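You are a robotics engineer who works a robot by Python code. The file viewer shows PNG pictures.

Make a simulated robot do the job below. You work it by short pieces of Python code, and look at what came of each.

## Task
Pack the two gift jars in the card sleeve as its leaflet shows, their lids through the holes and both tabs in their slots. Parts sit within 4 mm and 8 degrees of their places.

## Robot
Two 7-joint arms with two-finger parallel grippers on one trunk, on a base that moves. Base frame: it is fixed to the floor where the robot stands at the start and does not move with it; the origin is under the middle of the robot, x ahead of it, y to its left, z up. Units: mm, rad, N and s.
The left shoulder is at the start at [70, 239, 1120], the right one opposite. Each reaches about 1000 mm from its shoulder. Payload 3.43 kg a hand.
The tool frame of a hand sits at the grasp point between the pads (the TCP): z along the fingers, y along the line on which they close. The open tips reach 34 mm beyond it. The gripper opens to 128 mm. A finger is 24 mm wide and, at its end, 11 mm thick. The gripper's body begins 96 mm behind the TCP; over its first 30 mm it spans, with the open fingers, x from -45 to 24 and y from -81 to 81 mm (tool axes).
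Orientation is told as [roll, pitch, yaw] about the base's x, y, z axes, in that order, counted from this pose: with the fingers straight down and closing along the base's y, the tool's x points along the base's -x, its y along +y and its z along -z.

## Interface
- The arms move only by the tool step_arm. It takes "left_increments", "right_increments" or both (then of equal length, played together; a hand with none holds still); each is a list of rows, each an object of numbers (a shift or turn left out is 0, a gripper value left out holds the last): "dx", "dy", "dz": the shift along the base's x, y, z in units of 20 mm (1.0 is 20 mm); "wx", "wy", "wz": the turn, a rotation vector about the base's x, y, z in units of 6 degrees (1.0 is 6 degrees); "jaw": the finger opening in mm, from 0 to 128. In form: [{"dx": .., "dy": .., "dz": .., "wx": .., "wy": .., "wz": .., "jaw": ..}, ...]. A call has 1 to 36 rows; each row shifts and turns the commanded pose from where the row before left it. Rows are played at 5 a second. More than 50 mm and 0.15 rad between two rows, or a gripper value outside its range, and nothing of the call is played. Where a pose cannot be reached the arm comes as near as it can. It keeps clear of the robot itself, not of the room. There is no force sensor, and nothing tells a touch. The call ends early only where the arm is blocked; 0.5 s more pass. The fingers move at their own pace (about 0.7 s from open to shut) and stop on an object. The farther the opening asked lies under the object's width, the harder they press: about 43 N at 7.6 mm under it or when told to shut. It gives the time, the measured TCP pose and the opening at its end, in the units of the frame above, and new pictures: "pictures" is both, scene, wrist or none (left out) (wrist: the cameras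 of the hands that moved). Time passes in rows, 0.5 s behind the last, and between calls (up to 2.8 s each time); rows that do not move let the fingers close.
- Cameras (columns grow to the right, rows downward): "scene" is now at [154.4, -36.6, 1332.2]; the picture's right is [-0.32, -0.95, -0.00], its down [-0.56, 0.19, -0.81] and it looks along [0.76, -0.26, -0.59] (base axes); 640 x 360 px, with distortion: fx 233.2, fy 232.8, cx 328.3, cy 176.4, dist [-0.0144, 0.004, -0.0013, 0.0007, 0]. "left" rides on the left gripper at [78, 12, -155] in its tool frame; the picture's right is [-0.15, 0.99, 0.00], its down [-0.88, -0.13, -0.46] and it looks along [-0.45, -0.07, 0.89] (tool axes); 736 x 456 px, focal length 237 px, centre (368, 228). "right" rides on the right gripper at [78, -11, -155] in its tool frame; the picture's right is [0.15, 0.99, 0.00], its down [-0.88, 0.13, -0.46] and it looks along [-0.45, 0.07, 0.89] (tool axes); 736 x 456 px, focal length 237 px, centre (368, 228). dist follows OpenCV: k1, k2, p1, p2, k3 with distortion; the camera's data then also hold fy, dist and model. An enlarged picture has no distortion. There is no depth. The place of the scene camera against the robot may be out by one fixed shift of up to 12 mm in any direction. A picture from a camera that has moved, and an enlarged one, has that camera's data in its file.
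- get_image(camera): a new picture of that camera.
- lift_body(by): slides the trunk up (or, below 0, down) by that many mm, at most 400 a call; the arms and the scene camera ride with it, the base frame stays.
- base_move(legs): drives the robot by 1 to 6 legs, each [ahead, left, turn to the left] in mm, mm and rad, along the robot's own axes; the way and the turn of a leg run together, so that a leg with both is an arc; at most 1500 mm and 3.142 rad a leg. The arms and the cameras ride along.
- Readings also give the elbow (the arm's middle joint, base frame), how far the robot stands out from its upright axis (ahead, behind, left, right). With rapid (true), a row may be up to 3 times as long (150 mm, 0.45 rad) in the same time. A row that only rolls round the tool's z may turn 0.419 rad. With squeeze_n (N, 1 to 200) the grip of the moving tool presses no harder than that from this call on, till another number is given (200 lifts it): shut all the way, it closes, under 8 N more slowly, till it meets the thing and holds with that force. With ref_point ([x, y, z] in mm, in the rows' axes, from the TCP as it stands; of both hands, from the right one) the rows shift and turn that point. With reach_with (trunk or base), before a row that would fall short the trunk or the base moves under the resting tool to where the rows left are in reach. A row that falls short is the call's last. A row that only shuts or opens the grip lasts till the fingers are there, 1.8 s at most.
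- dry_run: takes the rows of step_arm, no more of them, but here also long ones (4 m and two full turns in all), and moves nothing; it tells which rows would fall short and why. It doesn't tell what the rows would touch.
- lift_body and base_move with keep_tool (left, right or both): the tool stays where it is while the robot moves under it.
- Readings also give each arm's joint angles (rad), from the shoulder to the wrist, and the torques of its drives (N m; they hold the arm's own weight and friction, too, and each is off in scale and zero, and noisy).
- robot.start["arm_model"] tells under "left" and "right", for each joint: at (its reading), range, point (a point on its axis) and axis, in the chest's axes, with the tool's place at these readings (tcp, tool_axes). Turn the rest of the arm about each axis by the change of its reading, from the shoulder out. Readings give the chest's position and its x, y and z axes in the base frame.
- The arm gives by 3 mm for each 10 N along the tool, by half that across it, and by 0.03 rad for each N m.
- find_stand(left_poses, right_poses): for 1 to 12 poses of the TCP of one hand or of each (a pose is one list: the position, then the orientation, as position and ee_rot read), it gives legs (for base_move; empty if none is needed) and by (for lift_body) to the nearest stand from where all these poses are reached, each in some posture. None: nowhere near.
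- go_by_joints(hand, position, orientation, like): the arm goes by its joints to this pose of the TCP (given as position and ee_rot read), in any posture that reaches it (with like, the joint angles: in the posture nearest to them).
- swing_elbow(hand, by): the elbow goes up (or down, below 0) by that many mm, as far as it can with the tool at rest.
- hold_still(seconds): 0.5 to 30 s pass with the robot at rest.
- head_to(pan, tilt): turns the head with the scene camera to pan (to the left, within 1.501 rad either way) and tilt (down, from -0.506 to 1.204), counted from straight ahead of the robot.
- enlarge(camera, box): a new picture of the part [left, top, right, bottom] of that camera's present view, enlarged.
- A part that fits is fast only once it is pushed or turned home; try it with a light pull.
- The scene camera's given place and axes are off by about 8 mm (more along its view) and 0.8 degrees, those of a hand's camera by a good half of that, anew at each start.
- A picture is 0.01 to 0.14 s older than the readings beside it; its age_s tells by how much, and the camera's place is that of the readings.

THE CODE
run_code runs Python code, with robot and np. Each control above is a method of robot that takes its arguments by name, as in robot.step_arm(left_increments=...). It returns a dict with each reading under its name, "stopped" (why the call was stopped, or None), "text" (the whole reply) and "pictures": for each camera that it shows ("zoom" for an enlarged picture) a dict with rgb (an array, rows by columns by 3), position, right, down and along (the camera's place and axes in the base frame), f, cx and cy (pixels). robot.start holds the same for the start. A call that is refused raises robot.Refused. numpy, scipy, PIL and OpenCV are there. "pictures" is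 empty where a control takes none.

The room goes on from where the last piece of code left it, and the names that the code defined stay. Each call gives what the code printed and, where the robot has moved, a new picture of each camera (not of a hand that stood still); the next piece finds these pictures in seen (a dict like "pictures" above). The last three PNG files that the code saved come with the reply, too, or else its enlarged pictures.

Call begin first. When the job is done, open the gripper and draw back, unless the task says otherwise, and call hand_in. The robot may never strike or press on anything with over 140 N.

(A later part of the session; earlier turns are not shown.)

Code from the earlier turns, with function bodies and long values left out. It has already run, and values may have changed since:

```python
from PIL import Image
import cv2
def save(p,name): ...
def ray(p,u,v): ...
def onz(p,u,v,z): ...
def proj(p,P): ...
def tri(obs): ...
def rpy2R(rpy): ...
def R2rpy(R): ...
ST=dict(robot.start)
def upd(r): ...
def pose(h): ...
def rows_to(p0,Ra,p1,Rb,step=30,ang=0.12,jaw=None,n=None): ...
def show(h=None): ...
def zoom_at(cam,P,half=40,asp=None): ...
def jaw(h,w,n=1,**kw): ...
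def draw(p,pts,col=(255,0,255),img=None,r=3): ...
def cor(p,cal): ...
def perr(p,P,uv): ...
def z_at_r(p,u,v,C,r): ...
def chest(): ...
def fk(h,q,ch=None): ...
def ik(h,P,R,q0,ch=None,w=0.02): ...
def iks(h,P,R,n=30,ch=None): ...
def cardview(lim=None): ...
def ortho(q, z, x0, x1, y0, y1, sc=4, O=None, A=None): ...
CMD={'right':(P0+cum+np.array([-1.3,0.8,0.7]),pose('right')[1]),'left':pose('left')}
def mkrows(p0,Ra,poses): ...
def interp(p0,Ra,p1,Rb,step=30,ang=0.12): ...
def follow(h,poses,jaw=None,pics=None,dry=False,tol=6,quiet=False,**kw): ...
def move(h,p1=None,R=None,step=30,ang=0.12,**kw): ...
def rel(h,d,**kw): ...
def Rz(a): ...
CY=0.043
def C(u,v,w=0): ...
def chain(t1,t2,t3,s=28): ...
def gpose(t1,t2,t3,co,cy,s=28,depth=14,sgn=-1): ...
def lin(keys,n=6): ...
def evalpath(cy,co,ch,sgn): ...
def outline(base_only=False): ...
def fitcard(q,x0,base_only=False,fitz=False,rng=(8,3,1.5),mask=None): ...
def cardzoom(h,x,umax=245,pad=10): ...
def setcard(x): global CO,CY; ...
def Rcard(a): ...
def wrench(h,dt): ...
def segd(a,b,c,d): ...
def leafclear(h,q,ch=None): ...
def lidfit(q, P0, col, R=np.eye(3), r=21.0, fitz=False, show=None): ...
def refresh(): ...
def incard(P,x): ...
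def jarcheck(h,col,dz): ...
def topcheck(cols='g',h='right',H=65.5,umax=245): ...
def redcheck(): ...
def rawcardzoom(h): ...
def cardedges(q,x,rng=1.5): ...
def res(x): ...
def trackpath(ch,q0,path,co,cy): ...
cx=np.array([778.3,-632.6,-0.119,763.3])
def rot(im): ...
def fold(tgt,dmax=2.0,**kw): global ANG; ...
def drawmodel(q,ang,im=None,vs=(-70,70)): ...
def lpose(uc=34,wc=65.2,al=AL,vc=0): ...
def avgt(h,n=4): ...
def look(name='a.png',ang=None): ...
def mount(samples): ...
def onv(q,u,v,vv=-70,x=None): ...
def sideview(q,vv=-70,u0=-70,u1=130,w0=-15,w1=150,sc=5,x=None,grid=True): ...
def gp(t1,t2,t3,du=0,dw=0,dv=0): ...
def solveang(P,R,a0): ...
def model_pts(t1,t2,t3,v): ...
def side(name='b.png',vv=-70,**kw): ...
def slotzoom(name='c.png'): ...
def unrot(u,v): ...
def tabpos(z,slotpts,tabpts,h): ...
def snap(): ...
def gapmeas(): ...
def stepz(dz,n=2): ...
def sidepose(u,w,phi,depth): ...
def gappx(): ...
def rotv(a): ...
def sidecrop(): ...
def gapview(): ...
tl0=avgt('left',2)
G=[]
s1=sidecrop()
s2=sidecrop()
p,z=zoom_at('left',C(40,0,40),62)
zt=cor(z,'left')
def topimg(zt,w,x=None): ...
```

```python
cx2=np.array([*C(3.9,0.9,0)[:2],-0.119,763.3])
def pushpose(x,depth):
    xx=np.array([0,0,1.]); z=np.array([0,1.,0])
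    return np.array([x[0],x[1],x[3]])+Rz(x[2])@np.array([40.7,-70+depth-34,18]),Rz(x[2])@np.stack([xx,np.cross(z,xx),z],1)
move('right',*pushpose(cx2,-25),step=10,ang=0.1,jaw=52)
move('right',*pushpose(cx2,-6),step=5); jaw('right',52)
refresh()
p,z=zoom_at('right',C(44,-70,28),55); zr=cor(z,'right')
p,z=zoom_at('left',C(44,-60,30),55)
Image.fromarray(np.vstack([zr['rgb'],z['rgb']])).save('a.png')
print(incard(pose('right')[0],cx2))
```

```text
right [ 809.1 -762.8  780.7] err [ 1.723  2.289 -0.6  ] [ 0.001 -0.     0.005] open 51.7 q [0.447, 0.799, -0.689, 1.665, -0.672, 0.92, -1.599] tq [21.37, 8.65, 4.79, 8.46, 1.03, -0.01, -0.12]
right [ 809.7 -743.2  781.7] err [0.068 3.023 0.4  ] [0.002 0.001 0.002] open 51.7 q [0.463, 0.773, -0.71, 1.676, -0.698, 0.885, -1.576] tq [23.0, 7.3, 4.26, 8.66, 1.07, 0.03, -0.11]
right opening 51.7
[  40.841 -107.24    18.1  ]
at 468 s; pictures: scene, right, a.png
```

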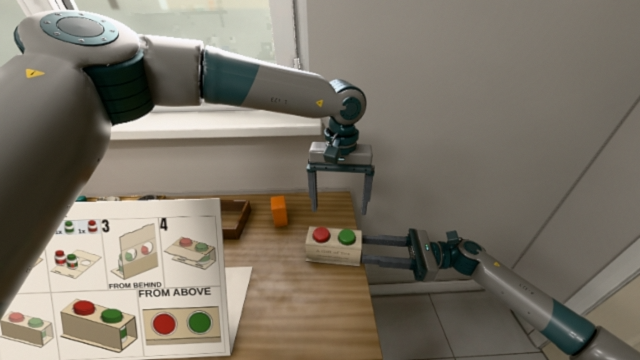

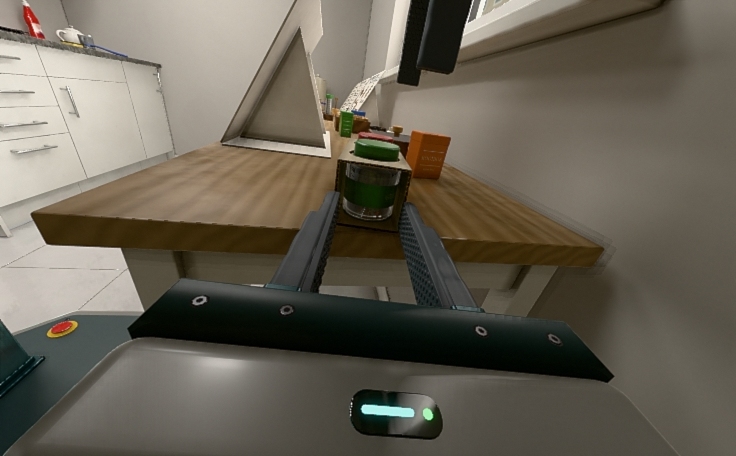

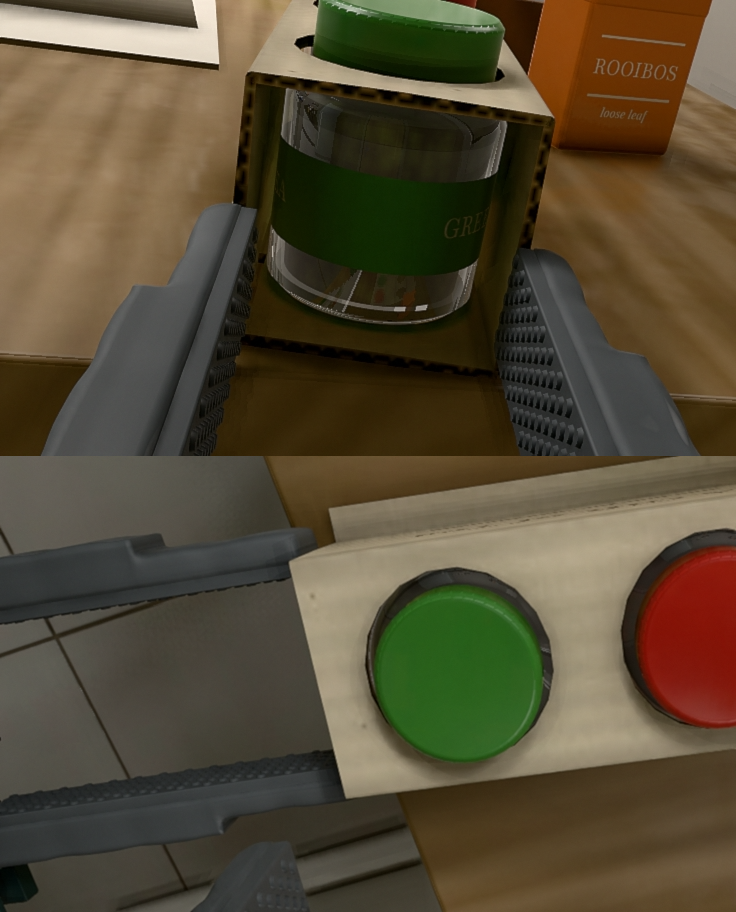

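```python
jaw('right',48.5)
cx3=np.array([780.5,-603.8,0.043,763.3])
da=cx3[2]-cx2[2]; M2=Rz(da)[:2,:2]; pole=np.linalg.solve(np.eye(2)-M2,cx3[:2]-M2@cx2[:2]); print(pole)
def arcx(t):
    o=pole+Rz(da*t)[:2,:2]@(cx2[:2]-pole); return np.array([o[0],o[1],cx2[2]+da*t,763.3])
move('right',*pushpose(cx2,-2),step=1)
follow('right',[pushpose(arcx(t),-2) for t in np.linspace(0,0.5,15)[1:]])
refresh()
def packpose():
    p,z=zoom_at('left',C(44,15,40),66); zt=cor(z,'left')
    x=arcx(TT); out={}
    for col,v in (('g',-32.0),('r',33.1)):
        out[col],e=lidfit(zt,np.array([x[0],x[1],x[3]])+Rz(x[2])@[40.7,v,65.5],col)
    d=out['r']-out['g']; yaw=np.arctan2(-d[0],d[1])-0.003
    o=(out['r']+out['g'])/2-Rz(yaw)@[40.7,0.55,65.5]
    print('pack',o,round(yaw,3),'spacing',np.linalg.norm(d),'planned',x); return np.array([o[0],o[1],yaw,763.3]),zt
TT=0.5; xp,zt=packpose()
Image.fromarray(np.vstack([topimg(zt,0,xp),topimg(zt,57,xp)])).save('a.png')
```

```text
right opening 49.0
[ 606.653 -628.944]
right [ 810.4 -741.4  781.3] err [0.293 0.852 0.   ] [ 0.003  0.002 -0.   ] open 49.0 q [0.463, 0.768, -0.714, 1.677, -0.702, 0.88, -1.574] tq [22.44, 7.11, 3.75, 10.18, 0.95, 0.01, -0.02]
right [ 820.9 -724.3  780.9] err [ 2.292  1.118 -0.4  ] [ 0.003  0.001 -0.004] open 49.0 q [0.531, 0.712, -0.749, 1.597, -0.712, 0.97, -1.569] tq [23.38, 7.01, 4.24, 9.31, 1.03, -0.11, 0.0]
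pack [ 782.803 -617.307  763.3  ] -0.03 spacing 65.26597664335704 planned [ 781.964 -617.949   -0.038  763.3  ]
at 474 s; pictures: scene, right, a.png
```

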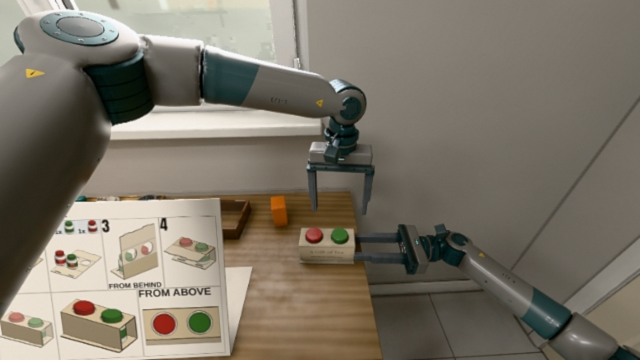

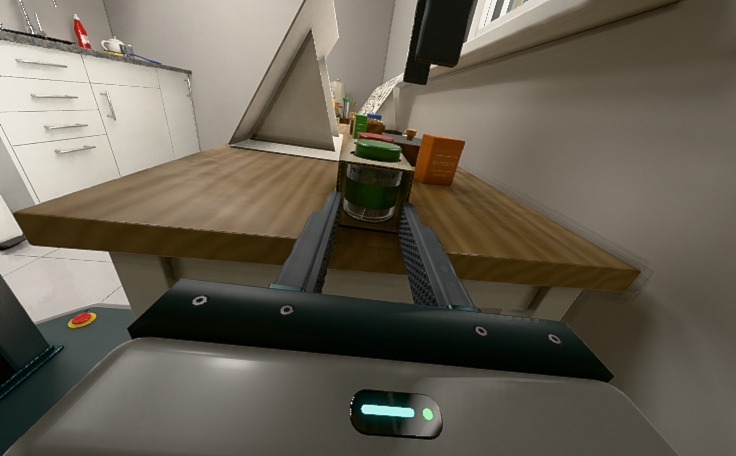

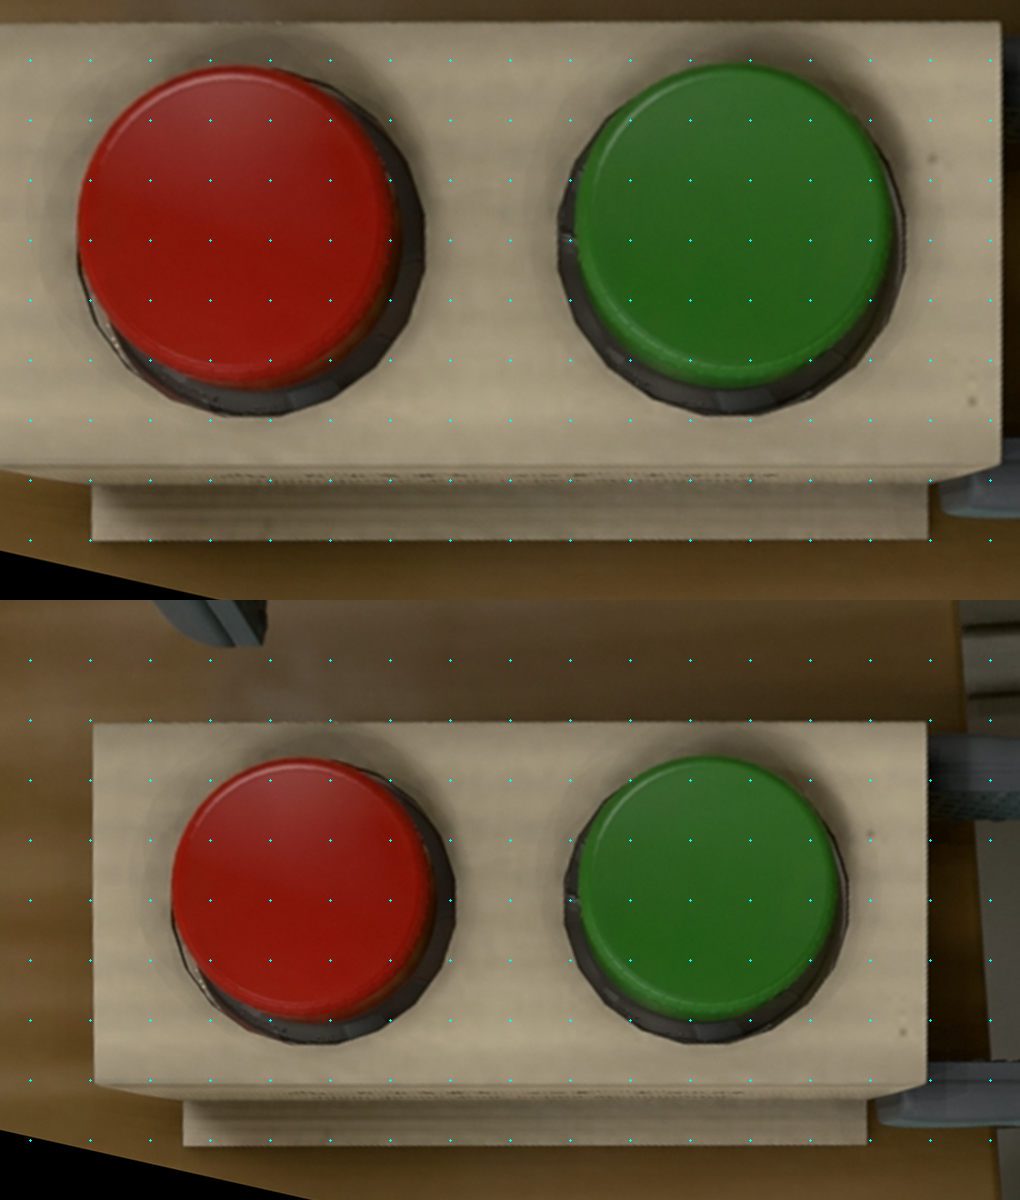

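```python
follow('right',[pushpose(arcx(t),-2) for t in np.linspace(0.5,0.97,15)[1:]])
move('right',*pushpose(arcx(0.97),-10),step=2,quiet=True)
move('right',*pushpose(arcx(0.97),-40),step=8,quiet=True)
refresh(); TT=0.97; xp,zt=packpose()
Image.fromarray(np.vstack([topimg(zt,0,xp),topimg(zt,57,xp)])).save('a.png')
cx=xp.copy(); setcard(cx)
move('right',*sidepose(-32,38,180,-30),step=10,ang=0.1)
refresh(); s1=sidecrop(); g1=gapview()
upd(robot.hold_still(seconds=30))
s2=sidecrop(); g2=gapview()
Image.fromarray(np.hstack([s1,s2])).save('b.png'); Image.fromarray(np.hstack([g1,g2])).save('c.png')
```

```text
right [ 825.2 -707.8  781.9] err [-0.132  1.216  0.6  ] [-0.001  0.    -0.005] open 49.0 q [0.59, 0.667, -0.78, 1.532, -0.724, 1.045, -1.56] tq [26.78, 5.18, 4.0, 8.76, 0.97, 0.09, 0.04]
pack [ 782.139 -604.254  763.3  ] 0.039 spacing 65.42942369446033 planned [ 780.62  -604.645    0.038  763.3  ]
right [ 756.5 -737.7  800.4] err [ 1.157  1.691 -0.9  ] [-0.005 -0.006 -0.001] open 49.0 q [0.712, 0.941, -1.134, 1.78, -0.372, 0.845, -0.244] tq [23.88, 7.13, 5.11, 6.63, 1.15, 0.46, -0.08]
at 514 s; pictures: scene, right, a.png, b.png, c.png
```

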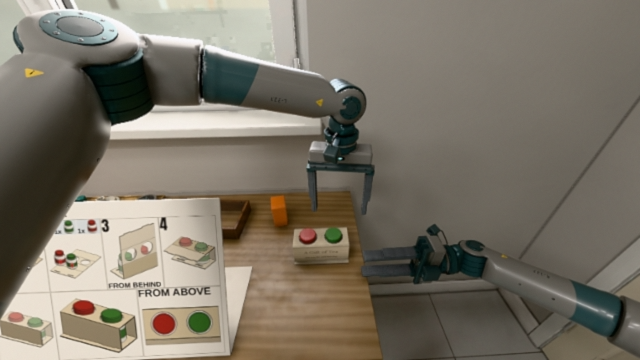

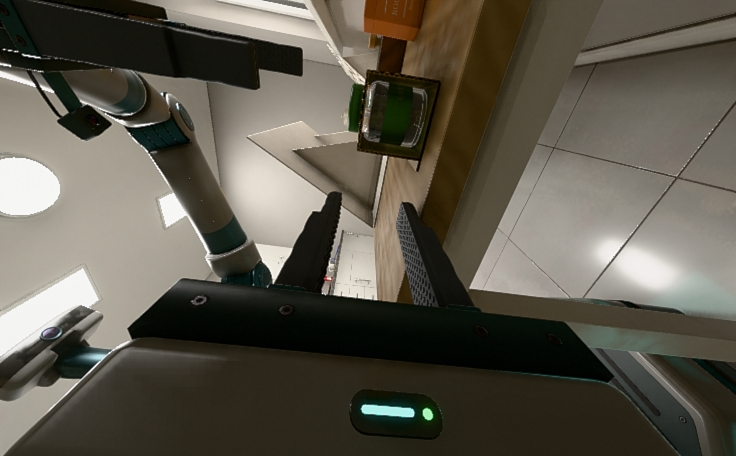

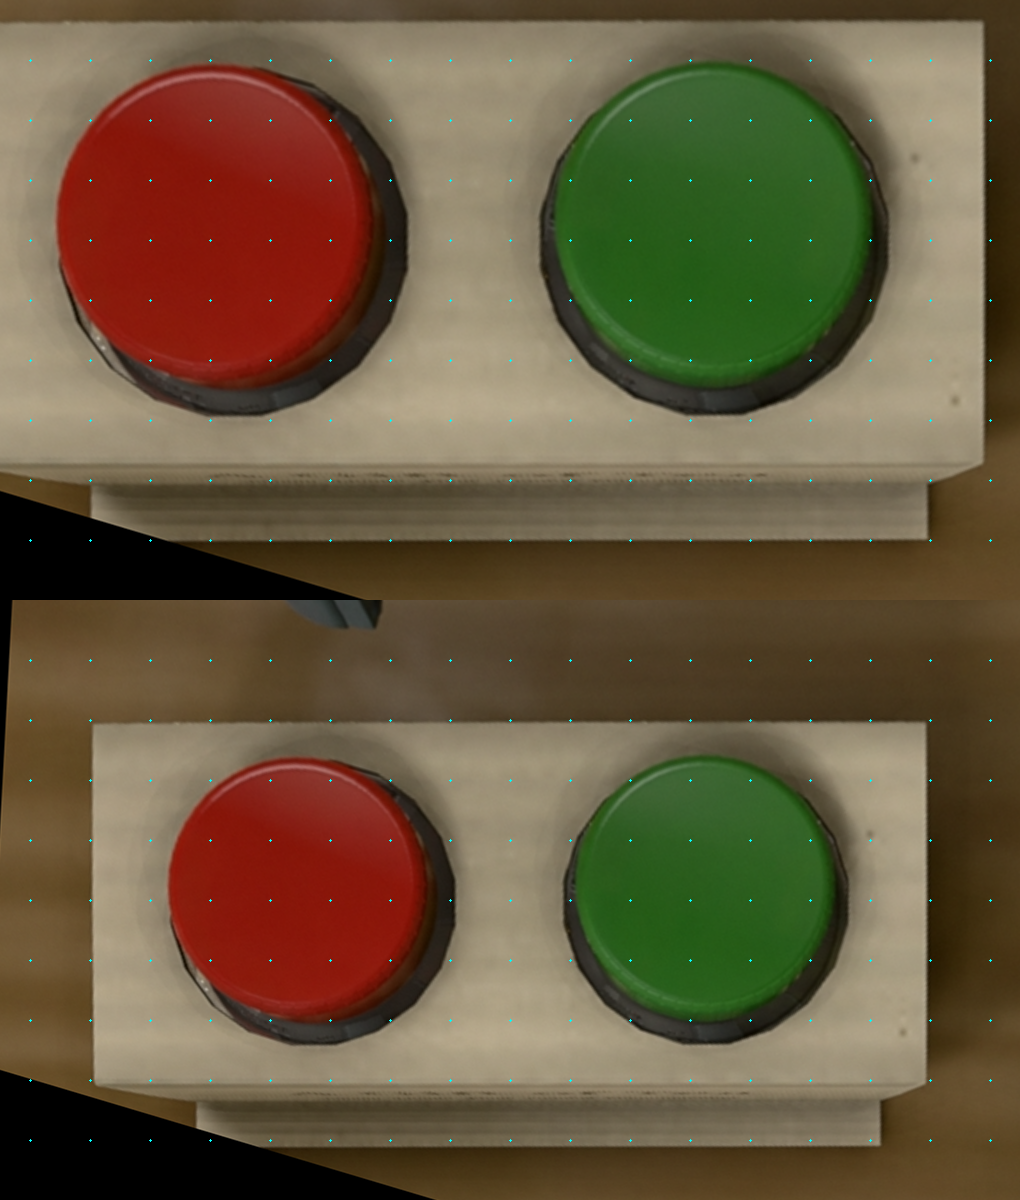

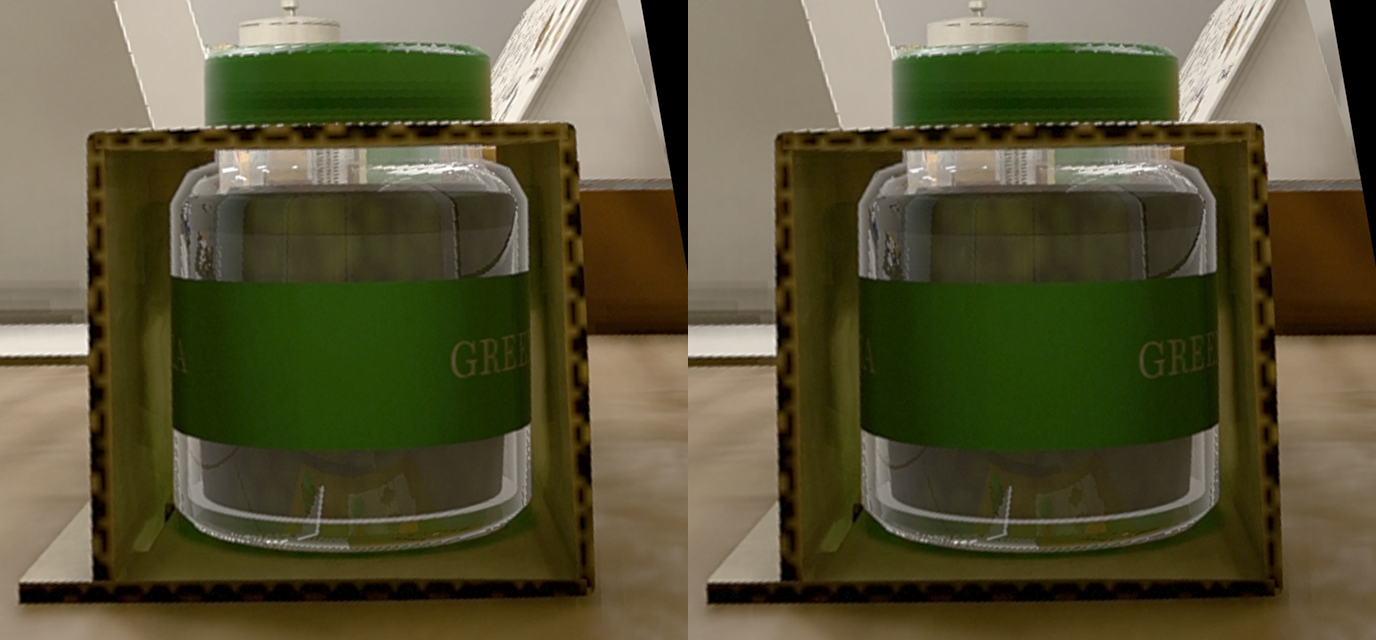

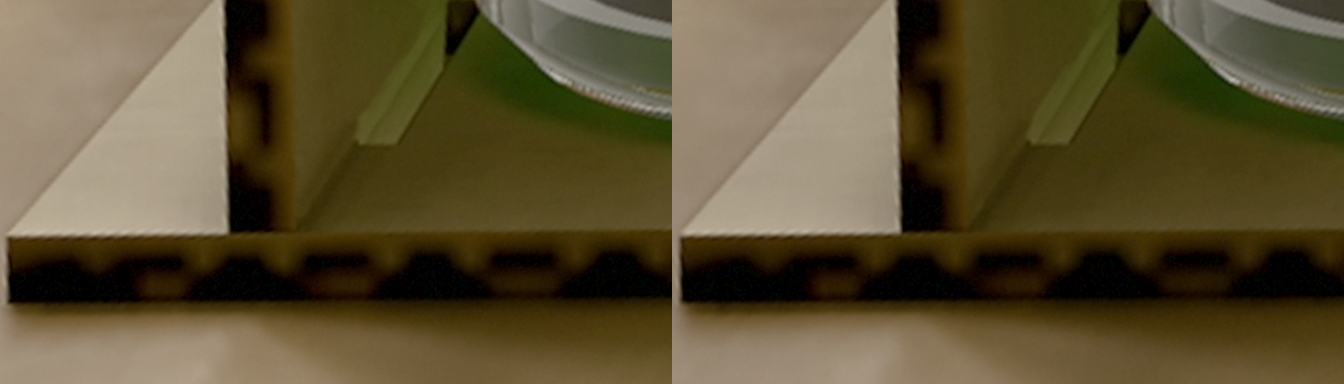

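```python
rel('right',Rz(CY)@[0,-40,10],step=10,quiet=True)
rel('right',Rz(CY)@[-20,-110,70],step=25,jaw=128)
move('left',*lpose(-40,130),step=20,jaw=128)
refresh(); zs=slotzoom('c.png')
move('left',[700,-560,1090],R=rpy2R([0,0,0]),step=25)
move('left',[640,-330,1150],step=25)
print(leafclear('left',ST['left_joint angles']))
upd(robot.head_to(pan=0.0,tilt=0.75))
ps=robot.get_image(camera='scene')['pictures']['scene']; u,v=proj(ps,C(35,0,30))[0]
z=robot.enlarge(camera='scene',box=[int(u-60),int(v-34),int(u+60),int(v+34)])['pictures']['zoom']; save(z,'a.png')
save(robot.get_image(camera='left')['pictures']['left'],'b.png')
```

```text
right [ 742.  -887.7  881.3] err [0.844 2.352 0.   ] [-0.002 -0.001 -0.   ] open 128.0 q [0.709, 1.222, -1.002, 1.752, -0.223, 1.136, -0.223] tq [20.18, 10.58, 5.77, 4.29, 1.17, 0.4, -0.18]
left [ 726.8 -606.3  924.3] err [-2.716 -0.01  -2.759] [-0.006 -0.003  0.002] open 128.2 q [2.258, 0.047, -2.101, 2.402, -1.974, 1.248, -0.681] tq [19.18, 4.62, 3.19, -1.67, -0.15, 0.6, -0.05]
left [ 698.  -558.  1087.4] err [-2.   2.  -2.6] [-0.003 -0.     0.001] open 128.2 q [2.361, 0.414, -1.845, 1.97, -0.874, 1.391, -1.754] tq [18.33, -1.96, 4.62, -4.46, 0.24, 0.1, -0.28]
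left [ 638.7 -328.9 1149. ] err [-1.3  1.1 -1. ] [-0.003 -0.     0.001] open 128.2 q [2.557, 0.962, -1.857, 2.11, -0.827, 1.752, -2.005] tq [11.38, -11.48, 4.38, -4.53, 0.04, 0.05, -0.21]
[322, 323, 162]
at 525 s; pictures: scene, right, left, c.png, a.png, b.png
```

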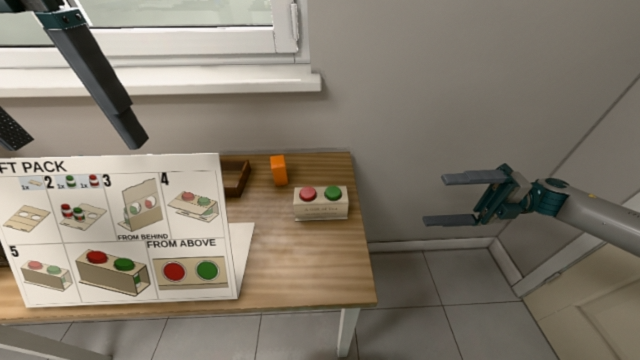

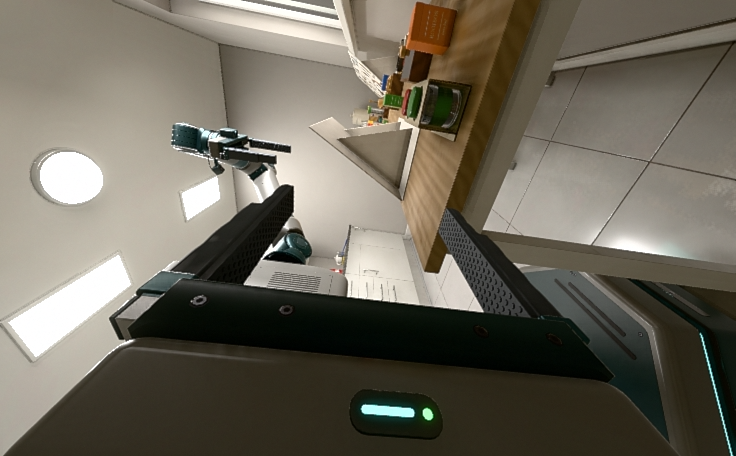

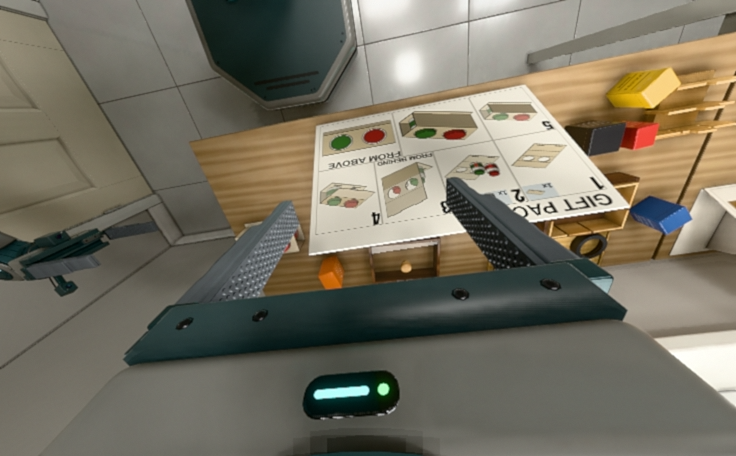

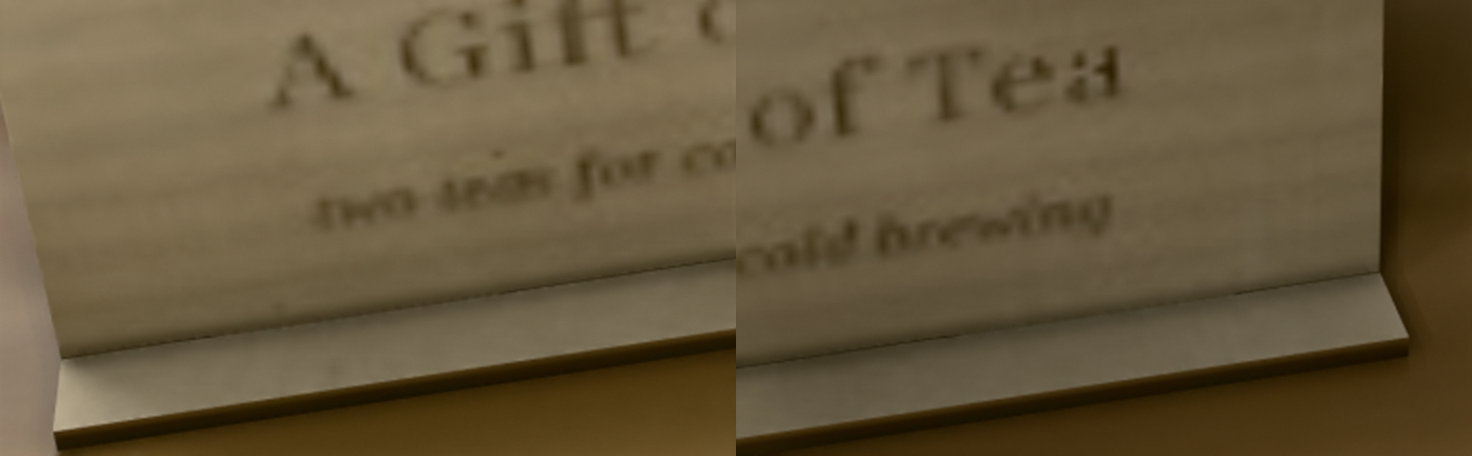

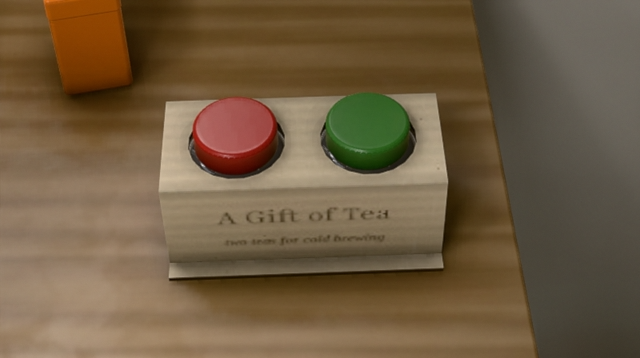

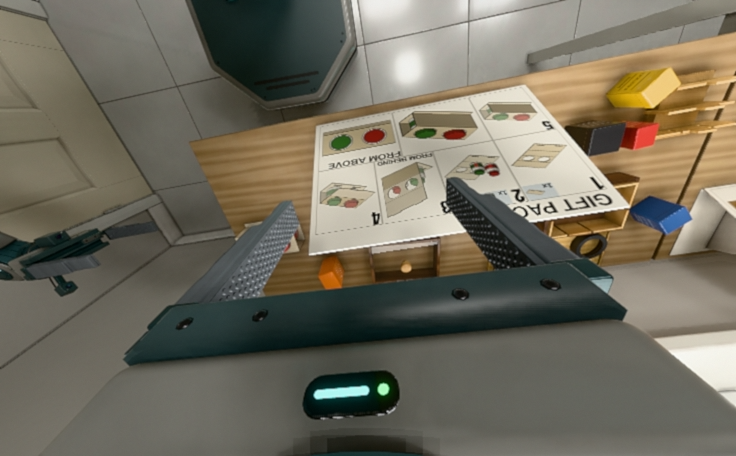

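Request:
hand_in()

```text
Handed in.
```

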